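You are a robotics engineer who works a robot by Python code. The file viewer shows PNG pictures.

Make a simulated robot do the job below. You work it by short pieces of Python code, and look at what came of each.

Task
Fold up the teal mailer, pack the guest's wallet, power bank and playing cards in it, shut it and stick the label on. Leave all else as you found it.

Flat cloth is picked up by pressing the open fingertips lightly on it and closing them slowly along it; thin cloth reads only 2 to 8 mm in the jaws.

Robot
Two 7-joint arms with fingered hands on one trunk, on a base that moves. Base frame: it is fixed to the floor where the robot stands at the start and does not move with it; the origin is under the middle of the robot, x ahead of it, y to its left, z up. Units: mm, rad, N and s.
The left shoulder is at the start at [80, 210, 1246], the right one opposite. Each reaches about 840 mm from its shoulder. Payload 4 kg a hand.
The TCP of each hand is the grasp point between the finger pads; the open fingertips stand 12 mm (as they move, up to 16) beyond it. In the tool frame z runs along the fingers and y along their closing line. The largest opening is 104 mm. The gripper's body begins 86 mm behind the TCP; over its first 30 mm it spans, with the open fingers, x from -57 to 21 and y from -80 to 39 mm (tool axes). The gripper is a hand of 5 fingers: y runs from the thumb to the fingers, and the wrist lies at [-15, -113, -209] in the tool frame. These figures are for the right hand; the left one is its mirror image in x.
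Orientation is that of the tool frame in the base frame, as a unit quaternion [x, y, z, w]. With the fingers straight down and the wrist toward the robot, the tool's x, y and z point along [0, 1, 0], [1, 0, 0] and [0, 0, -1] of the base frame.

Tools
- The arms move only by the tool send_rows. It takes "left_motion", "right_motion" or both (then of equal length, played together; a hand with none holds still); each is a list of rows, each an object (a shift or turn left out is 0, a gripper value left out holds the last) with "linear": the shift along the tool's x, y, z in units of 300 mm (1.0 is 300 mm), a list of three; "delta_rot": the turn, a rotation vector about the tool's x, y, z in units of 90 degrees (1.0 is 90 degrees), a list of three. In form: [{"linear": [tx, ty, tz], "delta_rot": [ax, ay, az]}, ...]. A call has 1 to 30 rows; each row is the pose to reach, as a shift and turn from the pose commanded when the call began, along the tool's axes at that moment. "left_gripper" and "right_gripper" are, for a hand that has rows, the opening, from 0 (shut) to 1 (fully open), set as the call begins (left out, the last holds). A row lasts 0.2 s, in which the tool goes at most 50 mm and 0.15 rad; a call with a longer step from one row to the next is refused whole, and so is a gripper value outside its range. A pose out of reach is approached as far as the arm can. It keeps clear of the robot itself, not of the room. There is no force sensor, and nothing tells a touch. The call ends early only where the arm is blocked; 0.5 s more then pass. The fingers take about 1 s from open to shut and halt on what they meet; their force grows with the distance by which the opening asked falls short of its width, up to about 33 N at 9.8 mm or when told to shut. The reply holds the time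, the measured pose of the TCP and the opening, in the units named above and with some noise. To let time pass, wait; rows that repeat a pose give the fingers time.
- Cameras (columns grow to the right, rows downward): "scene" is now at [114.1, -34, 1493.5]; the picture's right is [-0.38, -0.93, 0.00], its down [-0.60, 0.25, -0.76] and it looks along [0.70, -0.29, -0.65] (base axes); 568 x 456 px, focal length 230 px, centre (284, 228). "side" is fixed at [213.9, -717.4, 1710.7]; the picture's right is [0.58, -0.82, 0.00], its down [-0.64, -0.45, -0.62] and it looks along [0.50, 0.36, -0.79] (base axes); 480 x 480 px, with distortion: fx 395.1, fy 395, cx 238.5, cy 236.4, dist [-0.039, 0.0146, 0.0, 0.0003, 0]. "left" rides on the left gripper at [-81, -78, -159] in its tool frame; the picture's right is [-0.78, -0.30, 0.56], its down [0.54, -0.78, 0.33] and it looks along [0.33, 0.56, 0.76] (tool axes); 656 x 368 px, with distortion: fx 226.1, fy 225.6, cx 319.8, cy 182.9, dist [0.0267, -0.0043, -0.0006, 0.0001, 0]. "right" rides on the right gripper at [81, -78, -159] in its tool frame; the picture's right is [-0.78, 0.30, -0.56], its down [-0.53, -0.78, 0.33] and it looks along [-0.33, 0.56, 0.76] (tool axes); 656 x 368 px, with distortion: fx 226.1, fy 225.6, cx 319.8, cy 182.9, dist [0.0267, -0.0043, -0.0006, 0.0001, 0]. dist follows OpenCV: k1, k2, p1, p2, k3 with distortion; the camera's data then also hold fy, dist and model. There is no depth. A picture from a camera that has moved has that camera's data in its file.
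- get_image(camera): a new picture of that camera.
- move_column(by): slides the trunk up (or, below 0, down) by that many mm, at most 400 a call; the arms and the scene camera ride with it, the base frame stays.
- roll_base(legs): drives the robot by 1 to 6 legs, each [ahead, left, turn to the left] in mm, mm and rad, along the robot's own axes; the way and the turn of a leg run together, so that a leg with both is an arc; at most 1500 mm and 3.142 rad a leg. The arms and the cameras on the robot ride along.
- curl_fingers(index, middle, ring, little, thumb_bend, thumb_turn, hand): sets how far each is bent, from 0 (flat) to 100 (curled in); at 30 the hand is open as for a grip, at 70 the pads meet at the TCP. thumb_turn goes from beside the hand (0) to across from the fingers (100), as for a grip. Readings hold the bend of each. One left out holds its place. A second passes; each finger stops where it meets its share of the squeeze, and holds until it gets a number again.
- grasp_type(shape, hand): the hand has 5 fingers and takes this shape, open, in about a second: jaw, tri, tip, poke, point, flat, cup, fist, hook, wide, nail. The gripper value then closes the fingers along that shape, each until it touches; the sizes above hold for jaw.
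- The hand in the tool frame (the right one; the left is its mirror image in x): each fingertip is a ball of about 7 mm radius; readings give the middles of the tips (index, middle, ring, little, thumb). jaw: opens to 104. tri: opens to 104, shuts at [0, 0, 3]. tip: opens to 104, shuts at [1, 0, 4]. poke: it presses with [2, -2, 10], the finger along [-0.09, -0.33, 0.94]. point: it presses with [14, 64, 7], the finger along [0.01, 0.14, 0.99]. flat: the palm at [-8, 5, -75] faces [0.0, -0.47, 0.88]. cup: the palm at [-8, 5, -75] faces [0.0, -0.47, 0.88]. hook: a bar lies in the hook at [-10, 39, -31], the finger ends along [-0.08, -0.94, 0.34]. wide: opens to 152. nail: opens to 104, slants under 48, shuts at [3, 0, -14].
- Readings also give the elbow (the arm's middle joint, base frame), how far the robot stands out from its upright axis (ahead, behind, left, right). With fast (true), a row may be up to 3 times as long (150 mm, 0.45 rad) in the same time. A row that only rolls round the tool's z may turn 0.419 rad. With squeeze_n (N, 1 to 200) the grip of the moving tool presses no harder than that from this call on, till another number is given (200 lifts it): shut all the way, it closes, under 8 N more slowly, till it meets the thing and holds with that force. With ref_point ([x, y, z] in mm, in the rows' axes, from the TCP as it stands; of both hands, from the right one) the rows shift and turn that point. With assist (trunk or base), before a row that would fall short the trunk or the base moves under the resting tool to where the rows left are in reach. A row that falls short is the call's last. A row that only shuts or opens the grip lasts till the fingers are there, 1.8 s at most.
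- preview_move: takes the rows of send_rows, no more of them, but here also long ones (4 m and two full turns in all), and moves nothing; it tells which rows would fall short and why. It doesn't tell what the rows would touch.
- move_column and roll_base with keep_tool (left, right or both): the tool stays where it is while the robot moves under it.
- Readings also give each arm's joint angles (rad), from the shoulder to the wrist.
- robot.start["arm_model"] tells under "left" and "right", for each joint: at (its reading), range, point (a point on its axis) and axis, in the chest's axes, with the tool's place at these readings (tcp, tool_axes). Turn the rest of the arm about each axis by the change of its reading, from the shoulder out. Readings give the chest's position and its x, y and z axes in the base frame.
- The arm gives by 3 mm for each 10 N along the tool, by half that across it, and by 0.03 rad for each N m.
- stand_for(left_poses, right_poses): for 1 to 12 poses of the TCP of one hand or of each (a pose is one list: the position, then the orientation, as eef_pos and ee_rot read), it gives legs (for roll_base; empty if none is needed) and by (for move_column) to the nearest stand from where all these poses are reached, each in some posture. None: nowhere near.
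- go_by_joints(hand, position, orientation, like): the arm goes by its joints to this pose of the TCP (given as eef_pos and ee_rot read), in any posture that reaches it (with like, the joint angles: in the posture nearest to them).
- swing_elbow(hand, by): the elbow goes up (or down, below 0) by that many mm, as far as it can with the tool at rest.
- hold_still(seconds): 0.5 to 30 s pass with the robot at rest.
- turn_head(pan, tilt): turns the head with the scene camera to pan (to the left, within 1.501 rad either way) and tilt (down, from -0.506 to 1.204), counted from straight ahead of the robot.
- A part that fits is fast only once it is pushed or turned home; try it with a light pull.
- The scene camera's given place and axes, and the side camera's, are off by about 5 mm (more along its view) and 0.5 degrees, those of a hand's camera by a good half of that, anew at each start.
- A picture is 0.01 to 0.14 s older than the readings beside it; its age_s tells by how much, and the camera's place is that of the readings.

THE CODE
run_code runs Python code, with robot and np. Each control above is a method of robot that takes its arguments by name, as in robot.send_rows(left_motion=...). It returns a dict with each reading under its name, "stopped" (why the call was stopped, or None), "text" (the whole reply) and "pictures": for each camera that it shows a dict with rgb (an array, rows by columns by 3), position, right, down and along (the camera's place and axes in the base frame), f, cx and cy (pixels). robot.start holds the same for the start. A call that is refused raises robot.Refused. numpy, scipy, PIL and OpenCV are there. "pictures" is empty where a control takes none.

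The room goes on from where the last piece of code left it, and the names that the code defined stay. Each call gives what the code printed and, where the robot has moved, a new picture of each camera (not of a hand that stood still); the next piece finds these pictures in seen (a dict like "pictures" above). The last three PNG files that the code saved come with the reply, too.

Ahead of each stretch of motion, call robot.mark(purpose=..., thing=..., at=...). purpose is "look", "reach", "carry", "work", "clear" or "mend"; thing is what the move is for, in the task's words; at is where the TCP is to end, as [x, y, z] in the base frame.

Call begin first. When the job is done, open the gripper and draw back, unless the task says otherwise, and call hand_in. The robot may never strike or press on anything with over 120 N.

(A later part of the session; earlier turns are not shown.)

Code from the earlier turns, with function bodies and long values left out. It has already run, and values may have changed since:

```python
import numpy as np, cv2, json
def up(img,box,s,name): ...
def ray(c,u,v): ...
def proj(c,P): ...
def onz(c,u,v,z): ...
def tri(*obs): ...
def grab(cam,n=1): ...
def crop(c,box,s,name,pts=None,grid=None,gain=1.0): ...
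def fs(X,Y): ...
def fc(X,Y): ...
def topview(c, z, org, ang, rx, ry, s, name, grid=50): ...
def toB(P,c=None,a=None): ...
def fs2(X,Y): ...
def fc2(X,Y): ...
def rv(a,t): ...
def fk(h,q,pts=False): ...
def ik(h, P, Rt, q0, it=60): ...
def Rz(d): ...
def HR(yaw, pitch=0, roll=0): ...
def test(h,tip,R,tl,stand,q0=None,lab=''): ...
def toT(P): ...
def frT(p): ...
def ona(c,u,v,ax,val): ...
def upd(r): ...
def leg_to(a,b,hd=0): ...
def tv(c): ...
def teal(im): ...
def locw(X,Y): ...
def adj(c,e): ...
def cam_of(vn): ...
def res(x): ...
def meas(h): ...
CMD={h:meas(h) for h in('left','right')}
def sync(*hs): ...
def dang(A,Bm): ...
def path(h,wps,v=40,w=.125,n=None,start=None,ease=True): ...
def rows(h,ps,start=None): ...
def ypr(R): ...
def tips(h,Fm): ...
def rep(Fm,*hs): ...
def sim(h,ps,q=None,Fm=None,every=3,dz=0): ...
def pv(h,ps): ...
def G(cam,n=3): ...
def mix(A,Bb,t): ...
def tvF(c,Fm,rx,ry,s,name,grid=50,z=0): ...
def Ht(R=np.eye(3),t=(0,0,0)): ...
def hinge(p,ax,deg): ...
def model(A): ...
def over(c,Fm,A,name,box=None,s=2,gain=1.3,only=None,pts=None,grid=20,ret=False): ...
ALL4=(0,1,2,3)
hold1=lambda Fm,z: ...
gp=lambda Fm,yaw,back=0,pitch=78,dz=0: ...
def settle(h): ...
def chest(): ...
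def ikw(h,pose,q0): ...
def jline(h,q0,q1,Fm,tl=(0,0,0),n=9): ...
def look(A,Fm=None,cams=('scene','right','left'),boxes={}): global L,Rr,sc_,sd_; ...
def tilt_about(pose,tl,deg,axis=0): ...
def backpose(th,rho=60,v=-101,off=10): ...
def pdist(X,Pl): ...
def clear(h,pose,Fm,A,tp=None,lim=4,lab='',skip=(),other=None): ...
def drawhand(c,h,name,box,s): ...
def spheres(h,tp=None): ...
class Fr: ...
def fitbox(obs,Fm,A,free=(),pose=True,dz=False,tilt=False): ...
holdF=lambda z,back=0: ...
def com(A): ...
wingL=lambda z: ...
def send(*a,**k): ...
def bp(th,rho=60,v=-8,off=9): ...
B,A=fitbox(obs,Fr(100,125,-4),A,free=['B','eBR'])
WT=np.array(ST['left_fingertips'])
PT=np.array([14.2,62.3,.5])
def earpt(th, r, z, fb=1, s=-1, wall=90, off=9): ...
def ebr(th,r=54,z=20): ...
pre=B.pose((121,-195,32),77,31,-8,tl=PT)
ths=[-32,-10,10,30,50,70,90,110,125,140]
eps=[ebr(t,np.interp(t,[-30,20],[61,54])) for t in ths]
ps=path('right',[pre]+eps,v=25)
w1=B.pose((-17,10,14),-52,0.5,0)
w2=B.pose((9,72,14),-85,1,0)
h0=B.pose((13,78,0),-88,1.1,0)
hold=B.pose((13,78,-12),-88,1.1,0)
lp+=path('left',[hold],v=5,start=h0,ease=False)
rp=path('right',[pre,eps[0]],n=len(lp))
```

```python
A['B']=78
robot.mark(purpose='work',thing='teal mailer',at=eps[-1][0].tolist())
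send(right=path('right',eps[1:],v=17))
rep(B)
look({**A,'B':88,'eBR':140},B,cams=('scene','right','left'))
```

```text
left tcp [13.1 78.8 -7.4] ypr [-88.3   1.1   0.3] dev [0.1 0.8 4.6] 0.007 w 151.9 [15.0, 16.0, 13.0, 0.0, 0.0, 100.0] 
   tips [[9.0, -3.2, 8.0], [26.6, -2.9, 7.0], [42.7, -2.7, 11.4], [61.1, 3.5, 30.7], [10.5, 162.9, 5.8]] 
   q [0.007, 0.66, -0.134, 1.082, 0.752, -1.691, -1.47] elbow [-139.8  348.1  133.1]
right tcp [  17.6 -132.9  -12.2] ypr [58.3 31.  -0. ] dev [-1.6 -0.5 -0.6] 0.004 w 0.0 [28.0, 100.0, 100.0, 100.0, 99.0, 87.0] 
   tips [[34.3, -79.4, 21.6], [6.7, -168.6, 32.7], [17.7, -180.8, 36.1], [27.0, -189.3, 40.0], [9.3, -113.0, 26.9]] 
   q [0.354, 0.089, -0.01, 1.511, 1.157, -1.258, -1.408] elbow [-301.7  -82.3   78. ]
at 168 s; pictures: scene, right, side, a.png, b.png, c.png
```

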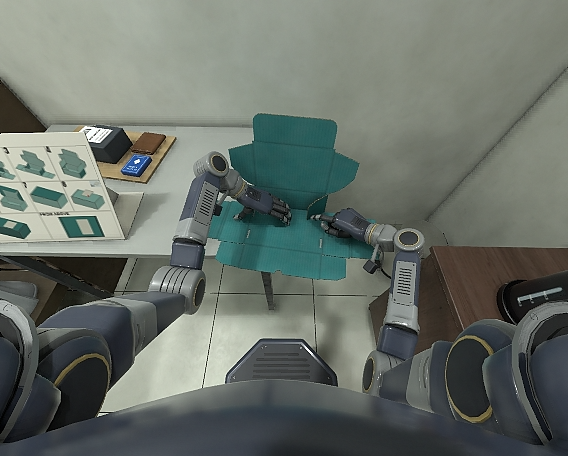

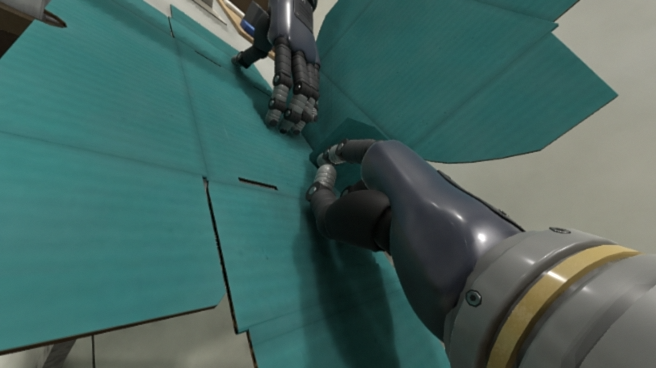

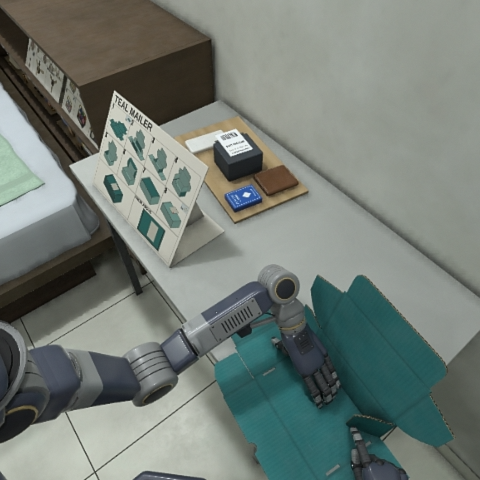

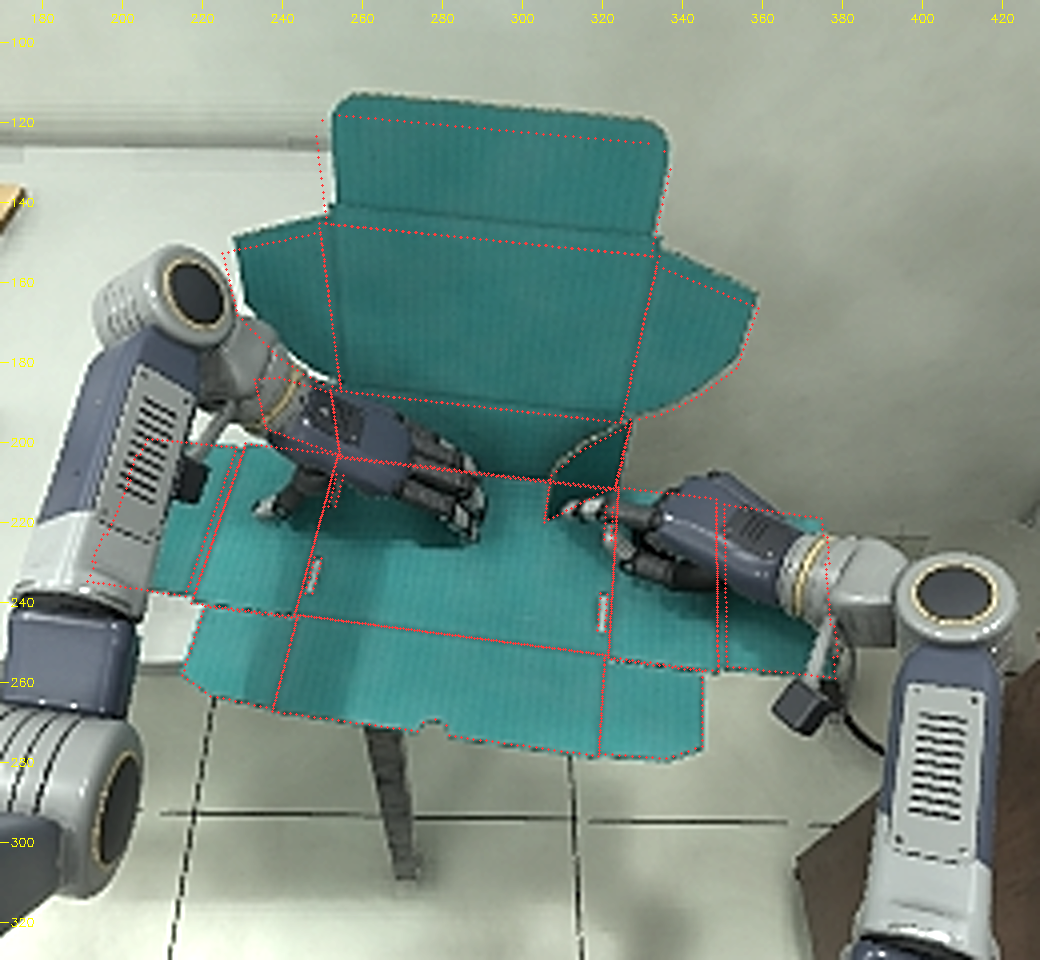

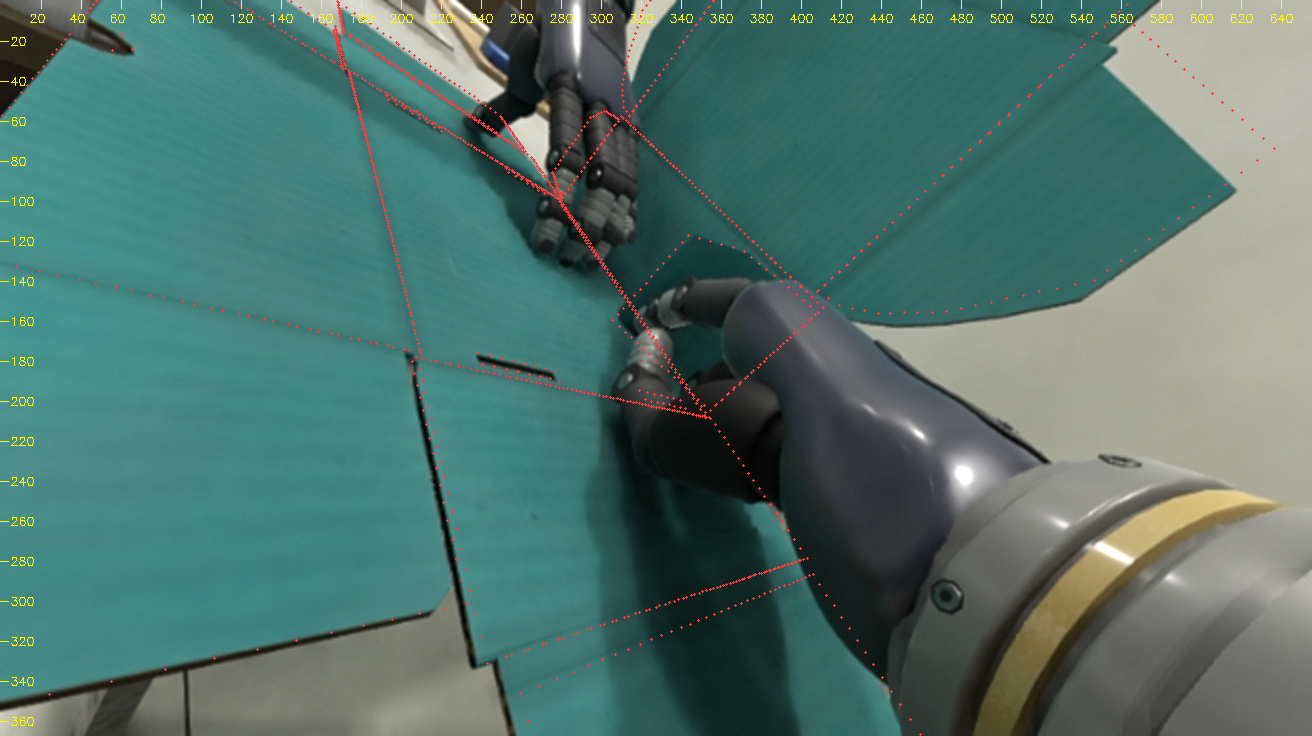

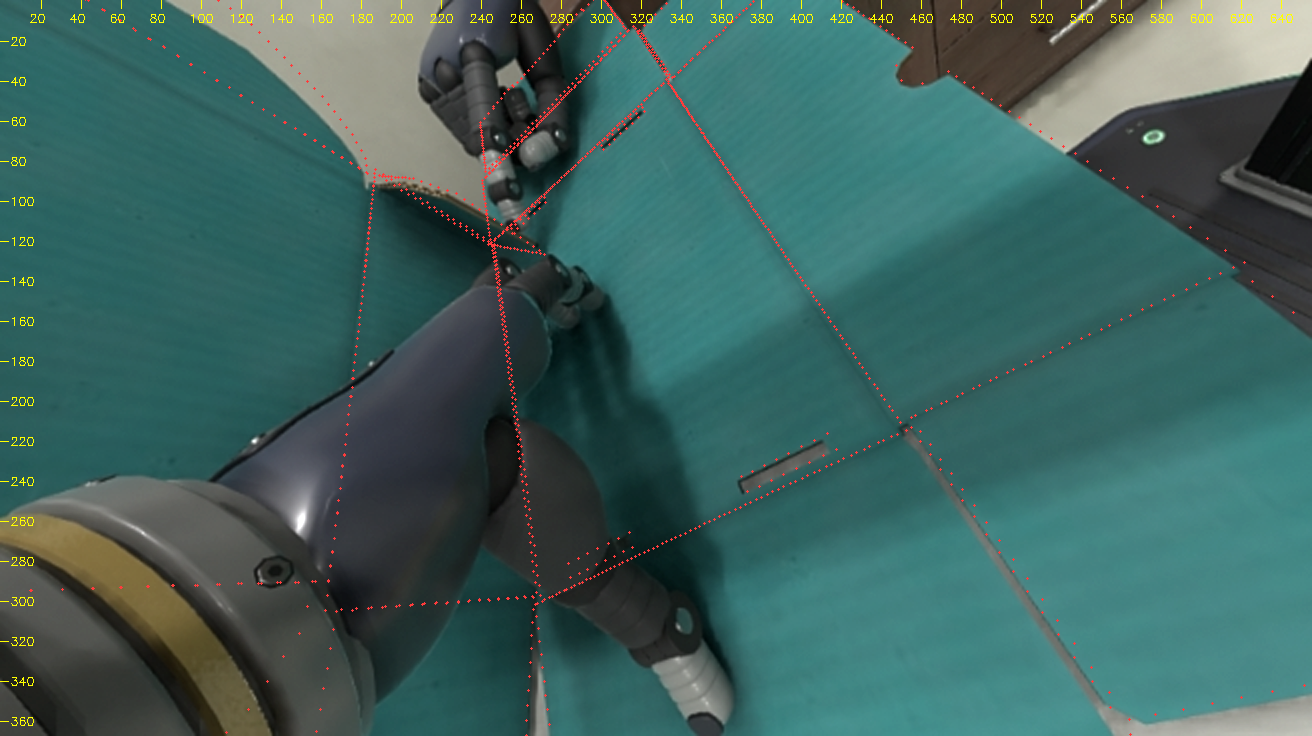

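```python
def ebr2(th,r=54,z=20,hd=58): return B.pose(earpt(th,r,z,wall=84),hd,31,0,tl=PT)
pb=[ebr2(t) for t in(120,100,80)]
robot.mark(purpose='clear',thing='teal mailer',at=pb[-1][0].tolist())
send(right=path('right',pb,v=18))
look({**A,'B':82,'eBR':90},B,cams=('scene','right','left'))
```

```text
at 169 s; pictures: scene, right, side, a.png, b.png, c.png
```

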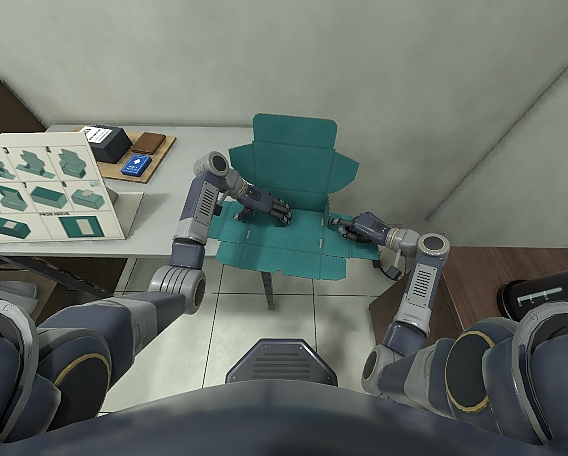

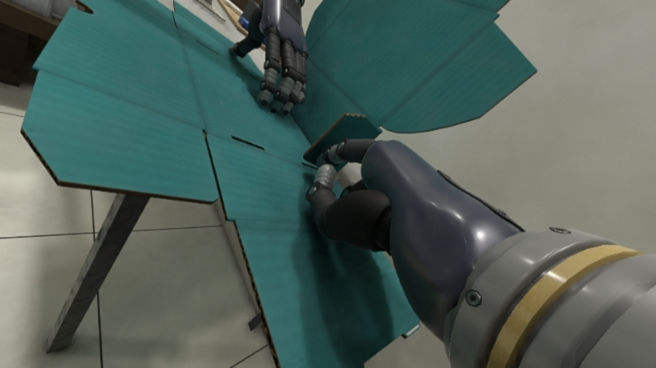

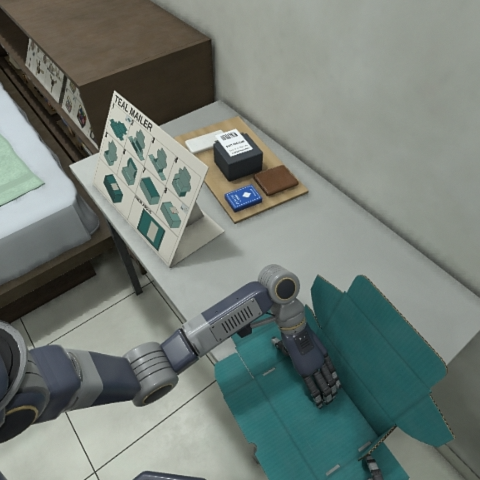

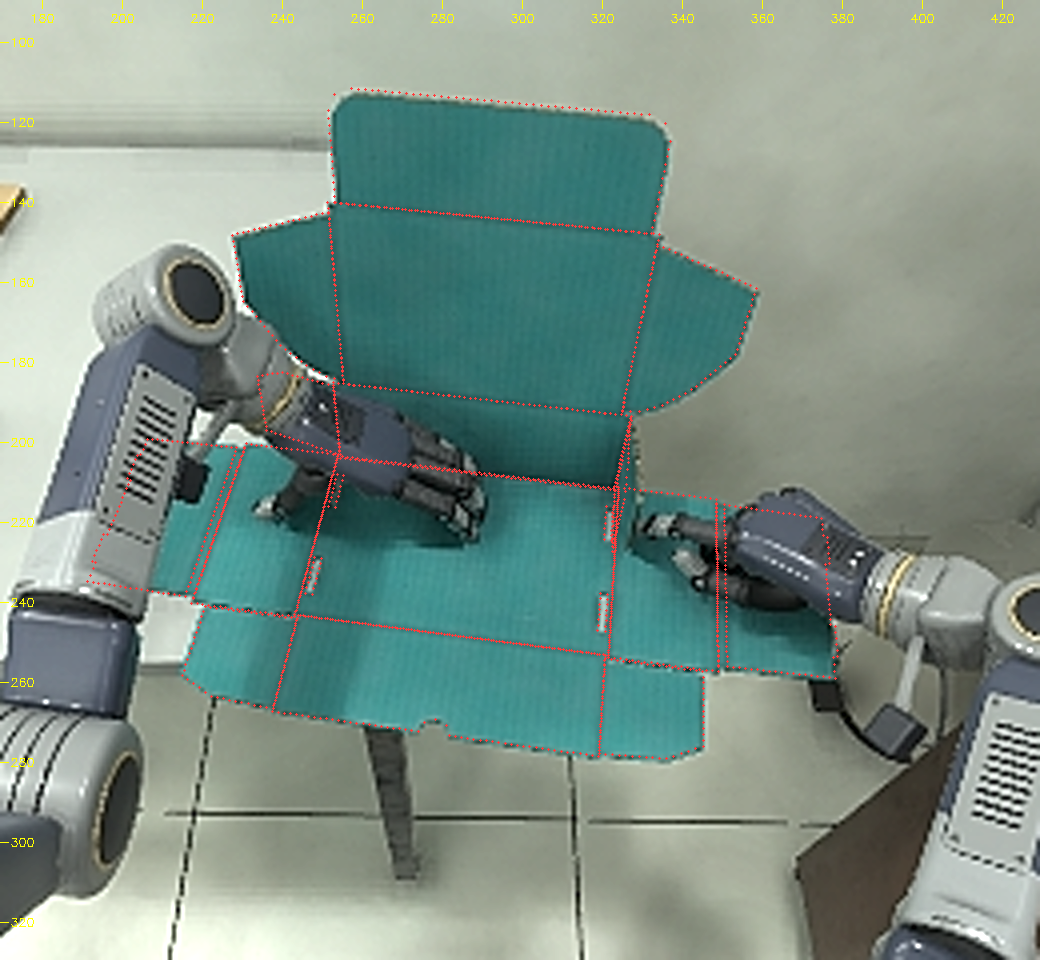

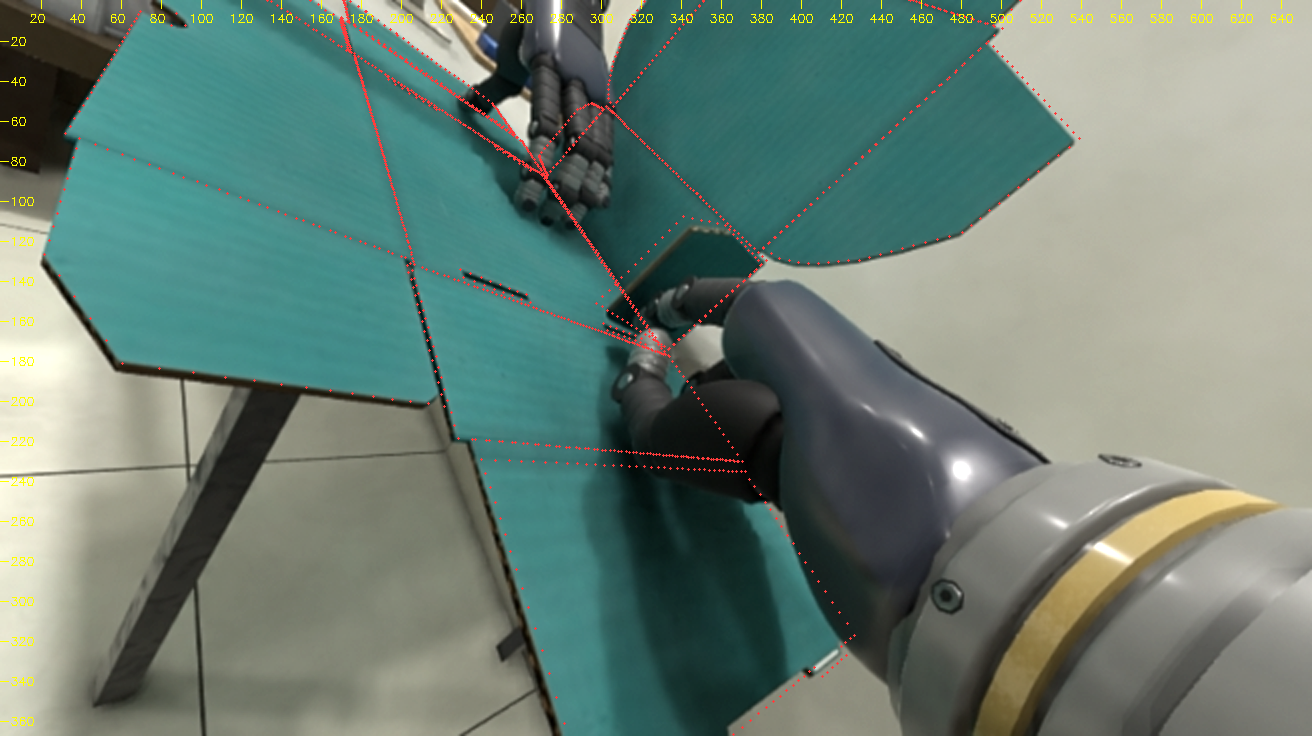

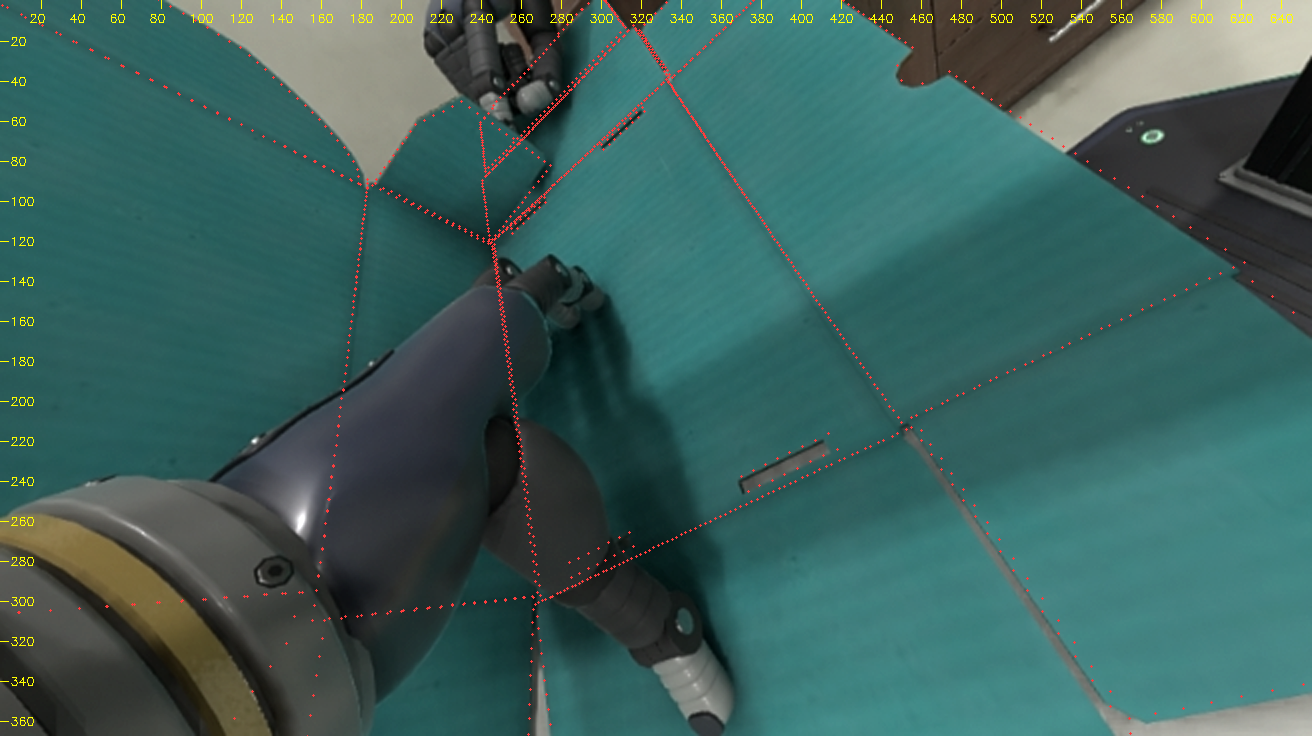

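```python
pb=[ebr2(t,hd=h) for t,h in((62,61),(44,65))]
send(right=path('right',pb,v=18))
L=G('left');Rr=G('right');sc_=G('scene')
M={**A,'B':82,'eBR':60}
over(L,B,M,'a.png',box=(160,0,340,150),s=6);over(sc_,B,M,'b.png',box=(290,170,380,250),s=10);over(Rr,B,M,'c.png',box=(240,60,420,220),s=6)
```

```text
at 170 s; pictures: scene, right, side, a.png, b.png, c.png
```

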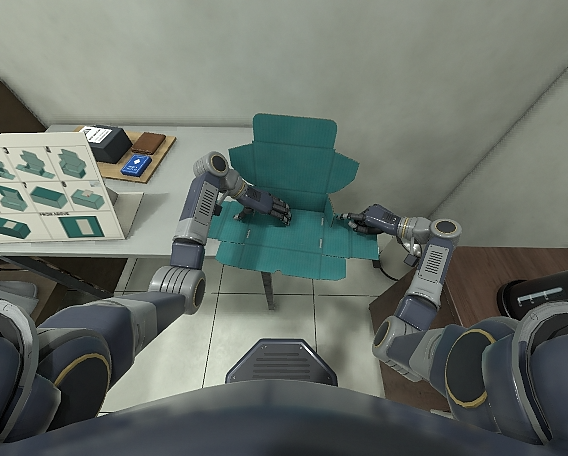

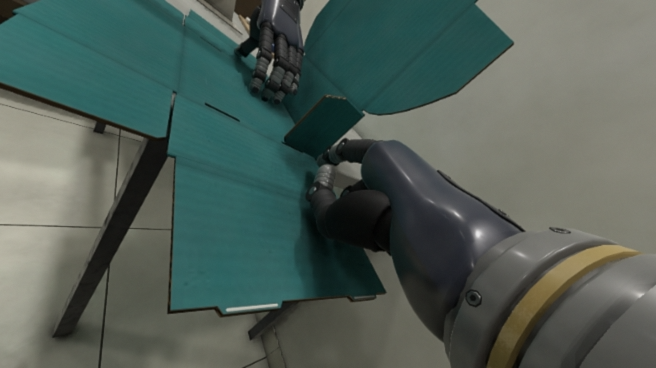

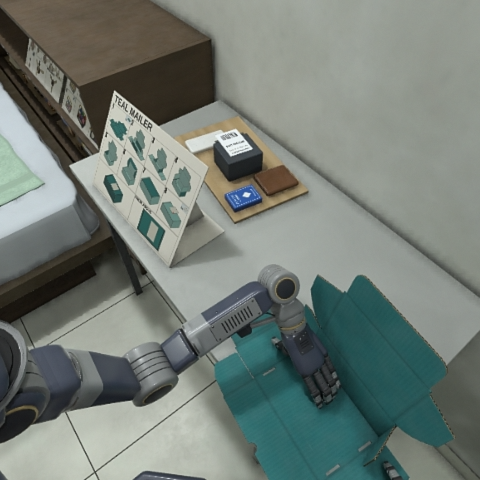

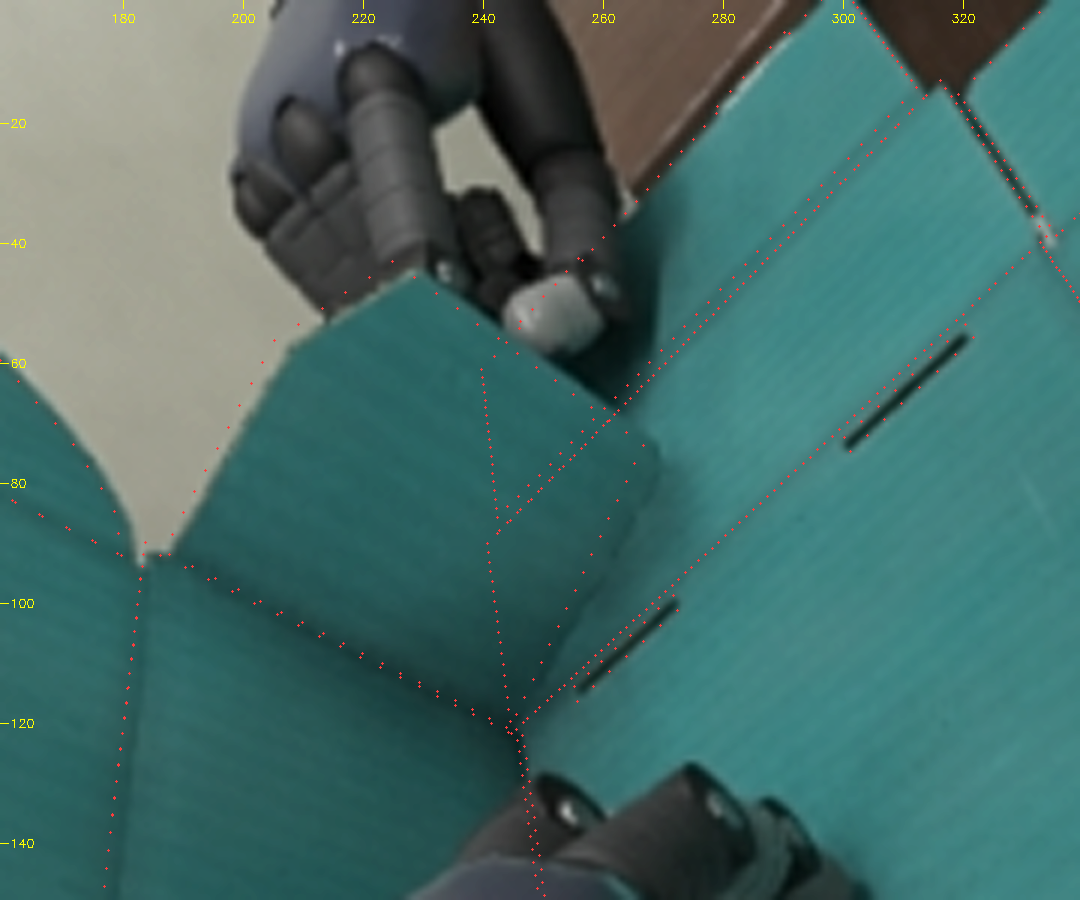

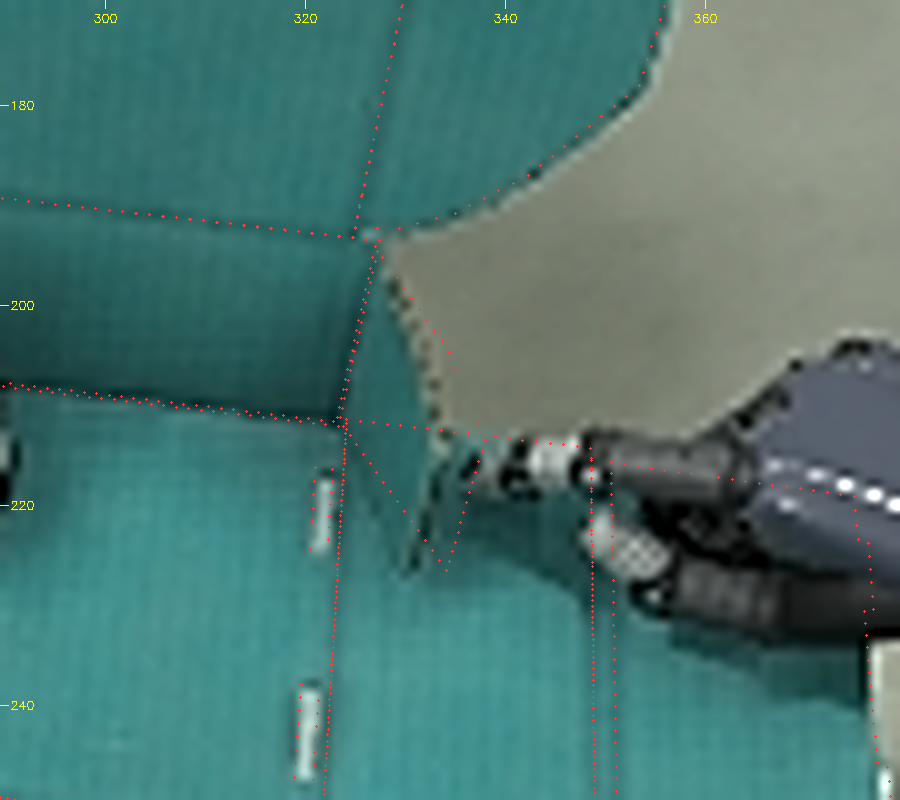

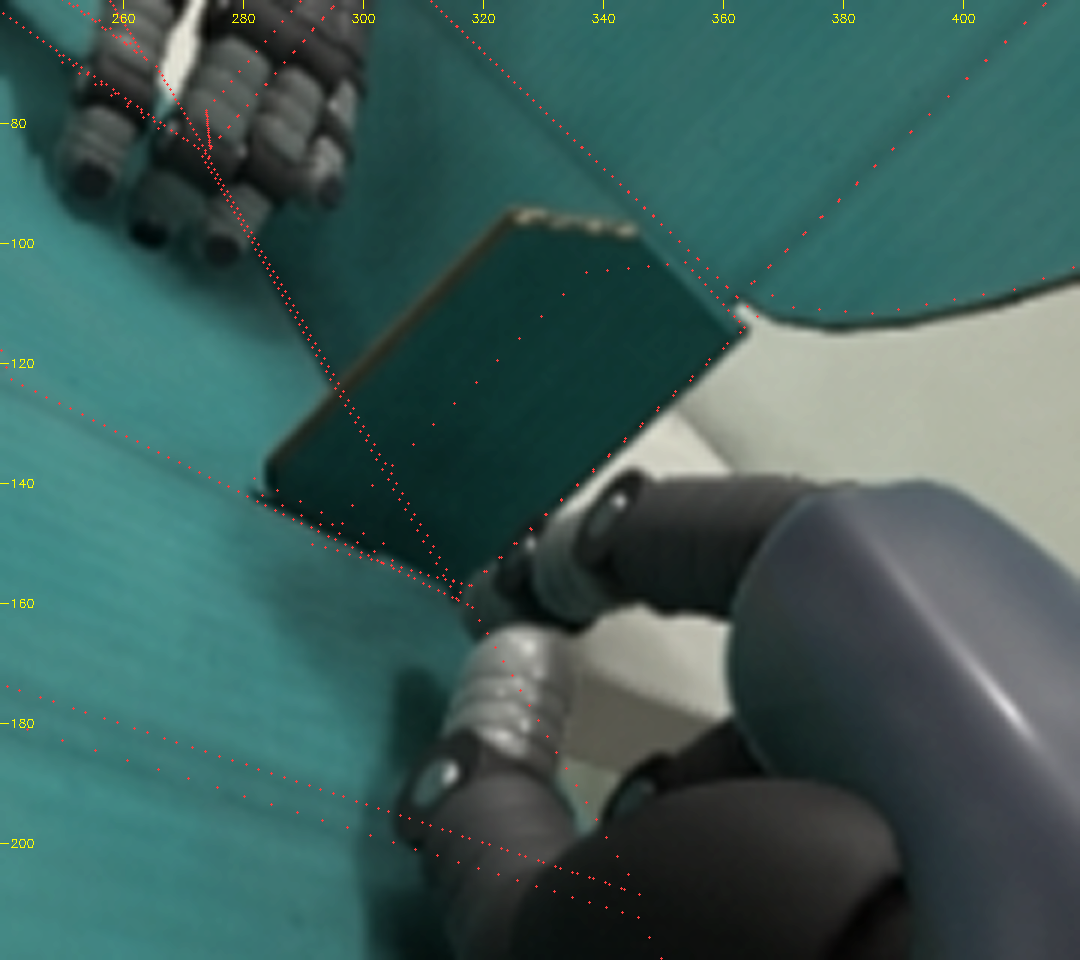

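```python
obs=[(Rr,(283.5,136.5),'eBR',1),(Rr,(324,94.5),'eBR',2),(sc_,(330,226.5),'eBR',1),(sc_,(333,213),'eBR',2),(L,(229,44),'eBR',2),(L,(269,75),'eBR',1),(L,(310.5,65),'slotR-1',ALL4),(L,(264,107),'slotR1',ALL4),(sc_,(322,221),'slotR1',ALL4),(sc_,(320.3,242.7),'slotR-1',ALL4),(Rr,(513,43),'fR',5)]
B2,A2=fitbox(obs,B,{**A,'B':82,'eBR':60},free=['B','eBR'])
```

```text
Fr(95.8,123.3,-5.6,z-0.0,rx0.1,ry0.0) {'B': 81.5, 'eBR': 73.4} res [-0.4, 0.9, 3.1, -2.0, -0.9, 0.9, -0.4, 1.1, -1.5, 0.8, 1.8, 0.9, 0.3, -1.6, 0.1, 1.0, -0.7, -0.5, 0.3, 0.2, 0.7, -1.1]
at 170 s; pictures: none, as the robot has not moved
```

```python
A.update(B=82,eBR=72)
def ebr3(th,r=56,z=13): return B.pose(earpt(th,r,z,wall=82),np.interp(th,[44,100,162],[65,56,44]),np.interp(th,[44,80],[30,23]),0,tl=PT)
ths=[70,95,120,142,162]
for t in ths: clear('right',ebr3(t),B,{**A,'eBR':t},lim=8,lab=str(t),other=(CMD['left'],WT))
ps=path('right',[ebr3(t) for t in ths],v=20)
sim('right',ps,every=3)
robot.mark(purpose='work',thing='teal mailer',at=ps[-1][0].tolist())
send(right=ps+[ps[-1]]*3)
rep(B,'right')
look({**A,'eBR':162},B,cams=('scene','right'),boxes={'scene':((270,160,380,260),9),'right':((240,40,480,240),4)})
```

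```text
70 {'idxD:eBR': 1, 'idxD:oR': 5}
95 {'idxD:base': 5, 'idxD:eBR': 1, 'idxD:oR': 5}
120 {'idxD:base': 5, 'idxD:eBR': 1}
142 {'idxD:base': 5, 'idxD:eBR': 1}
162 {'idxD:base': 5, 'idxD:eBR': 1}
0 err 0 0.00 [0.49, 0.28, 0.08, 1.32, 1.13, -1.55, -1.53] el [-253. -107.   87.] wr [   1. -265.  115.]
3 err 0 0.00 [0.39, 0.08, 0.01, 1.62, 1.0, -1.35, -1.29] el [-306.  -80.   80.] wr [ -34. -194.  137.]
6 err 0 0.00 [0.27, -0.0, -0.09, 1.69, 0.85, -1.03, -1.04] el [-329.  -75.   81.] wr [ -38. -126.  137.]
7 err 0 0.00 [0.26, 0.01, -0.11, 1.69, 0.82, -0.99, -0.99] el [-327.  -76.   81.] wr [ -35. -117.  137.]
right tcp [  19.3 -115.4  -11.7] ypr [44.5 23.1 -0.1] dev [-1.6 -0.7 -0.8] 0.008 w 0.0 [28.0, 100.0, 100.0, 100.0, 99.0, 87.0] 
   tips [[51.2, -64.3, 14.3], [4.7, -142.9, 37.8], [12.9, -157.0, 41.8], [20.3, -167.1, 46.0], [19.6, -90.3, 25.4]] 
   q [0.258, -0.005, -0.103, 1.696, 0.827, -0.993, -1.004] elbow [-327.6  -74.9   81.1]
at 173 s; pictures: scene, right, side, a.png, b.png
```

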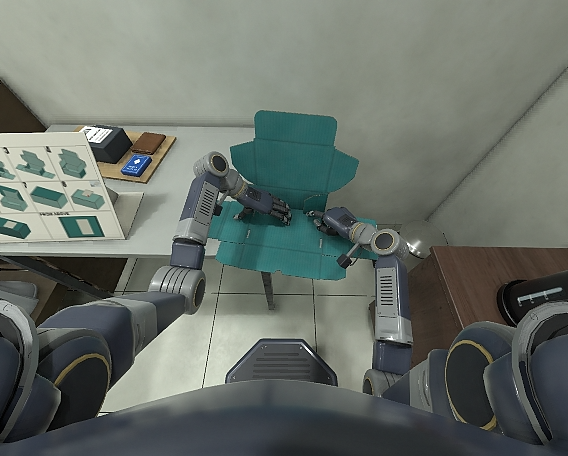

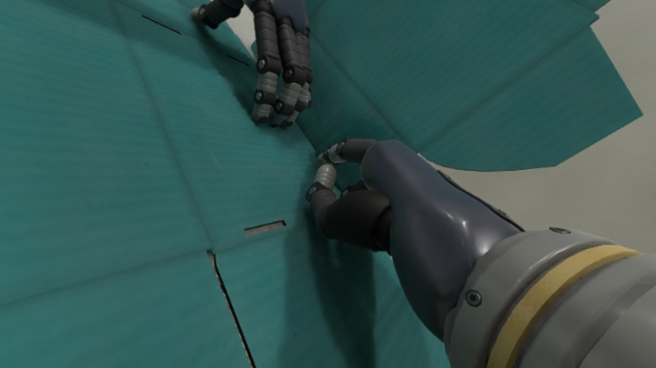

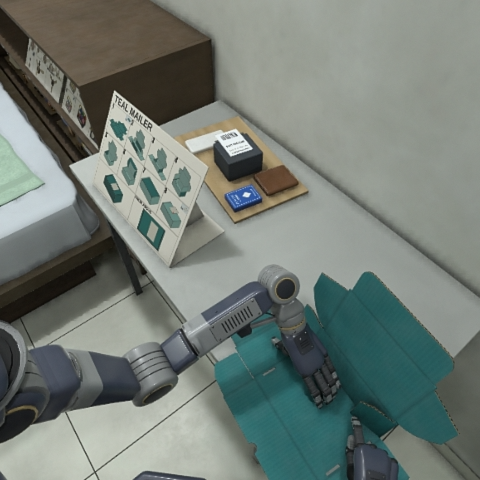

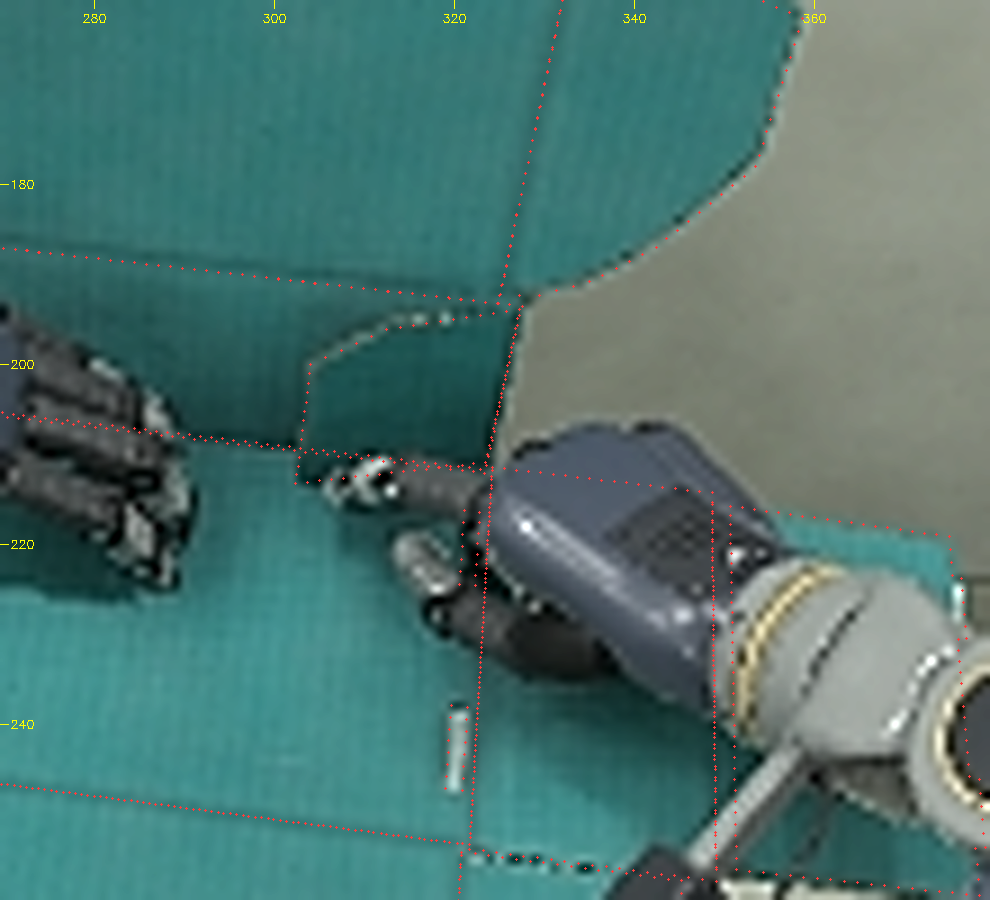

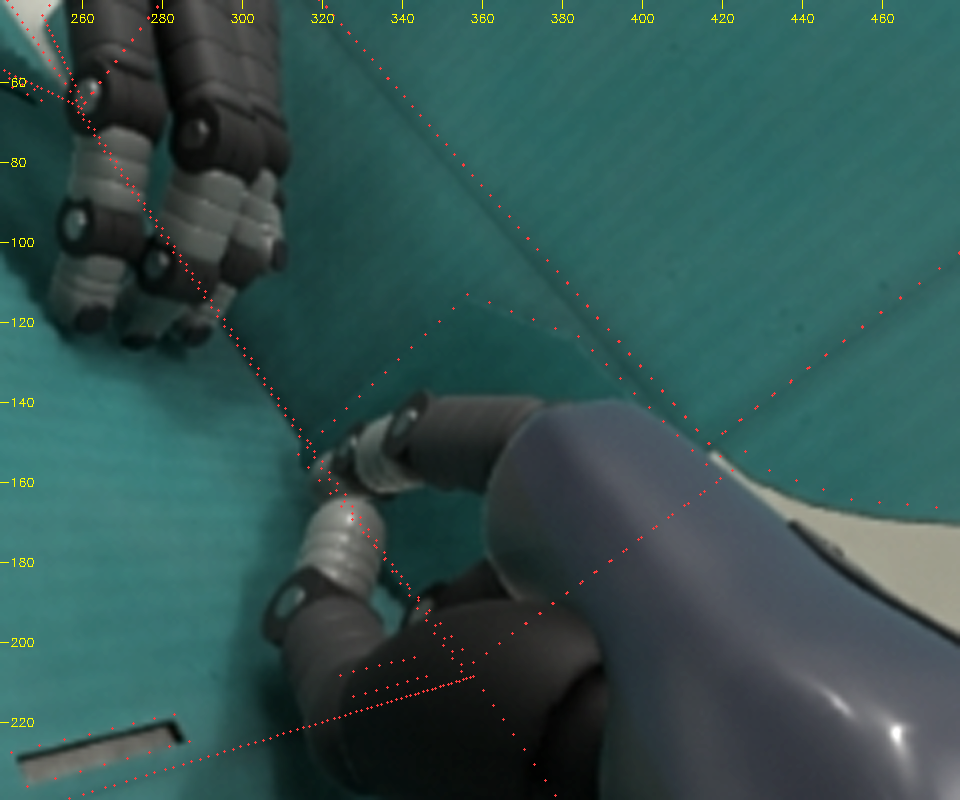

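```python
pb=[ebr3(t) for t in(140,118,98)]+[B.pose((22,-140,17),56,23,0,tl=PT)]
robot.mark(purpose='clear',thing='teal mailer',at=pb[-1][0].tolist())
send(right=path('right',pb,v=17))
L=G('left');Rr=G('right');sc_=G('scene')
M={**A,'B':79,'eBR':90}
over(L,B,M,'a.png',box=(160,0,340,150),s=6);over(sc_,B,M,'b.png',box=(290,170,380,250),s=10);over(Rr,B,M,'c.png',box=(240,60,420,220),s=6)
```

```text
at 175 s; pictures: scene, right, side, a.png, b.png, c.png
```

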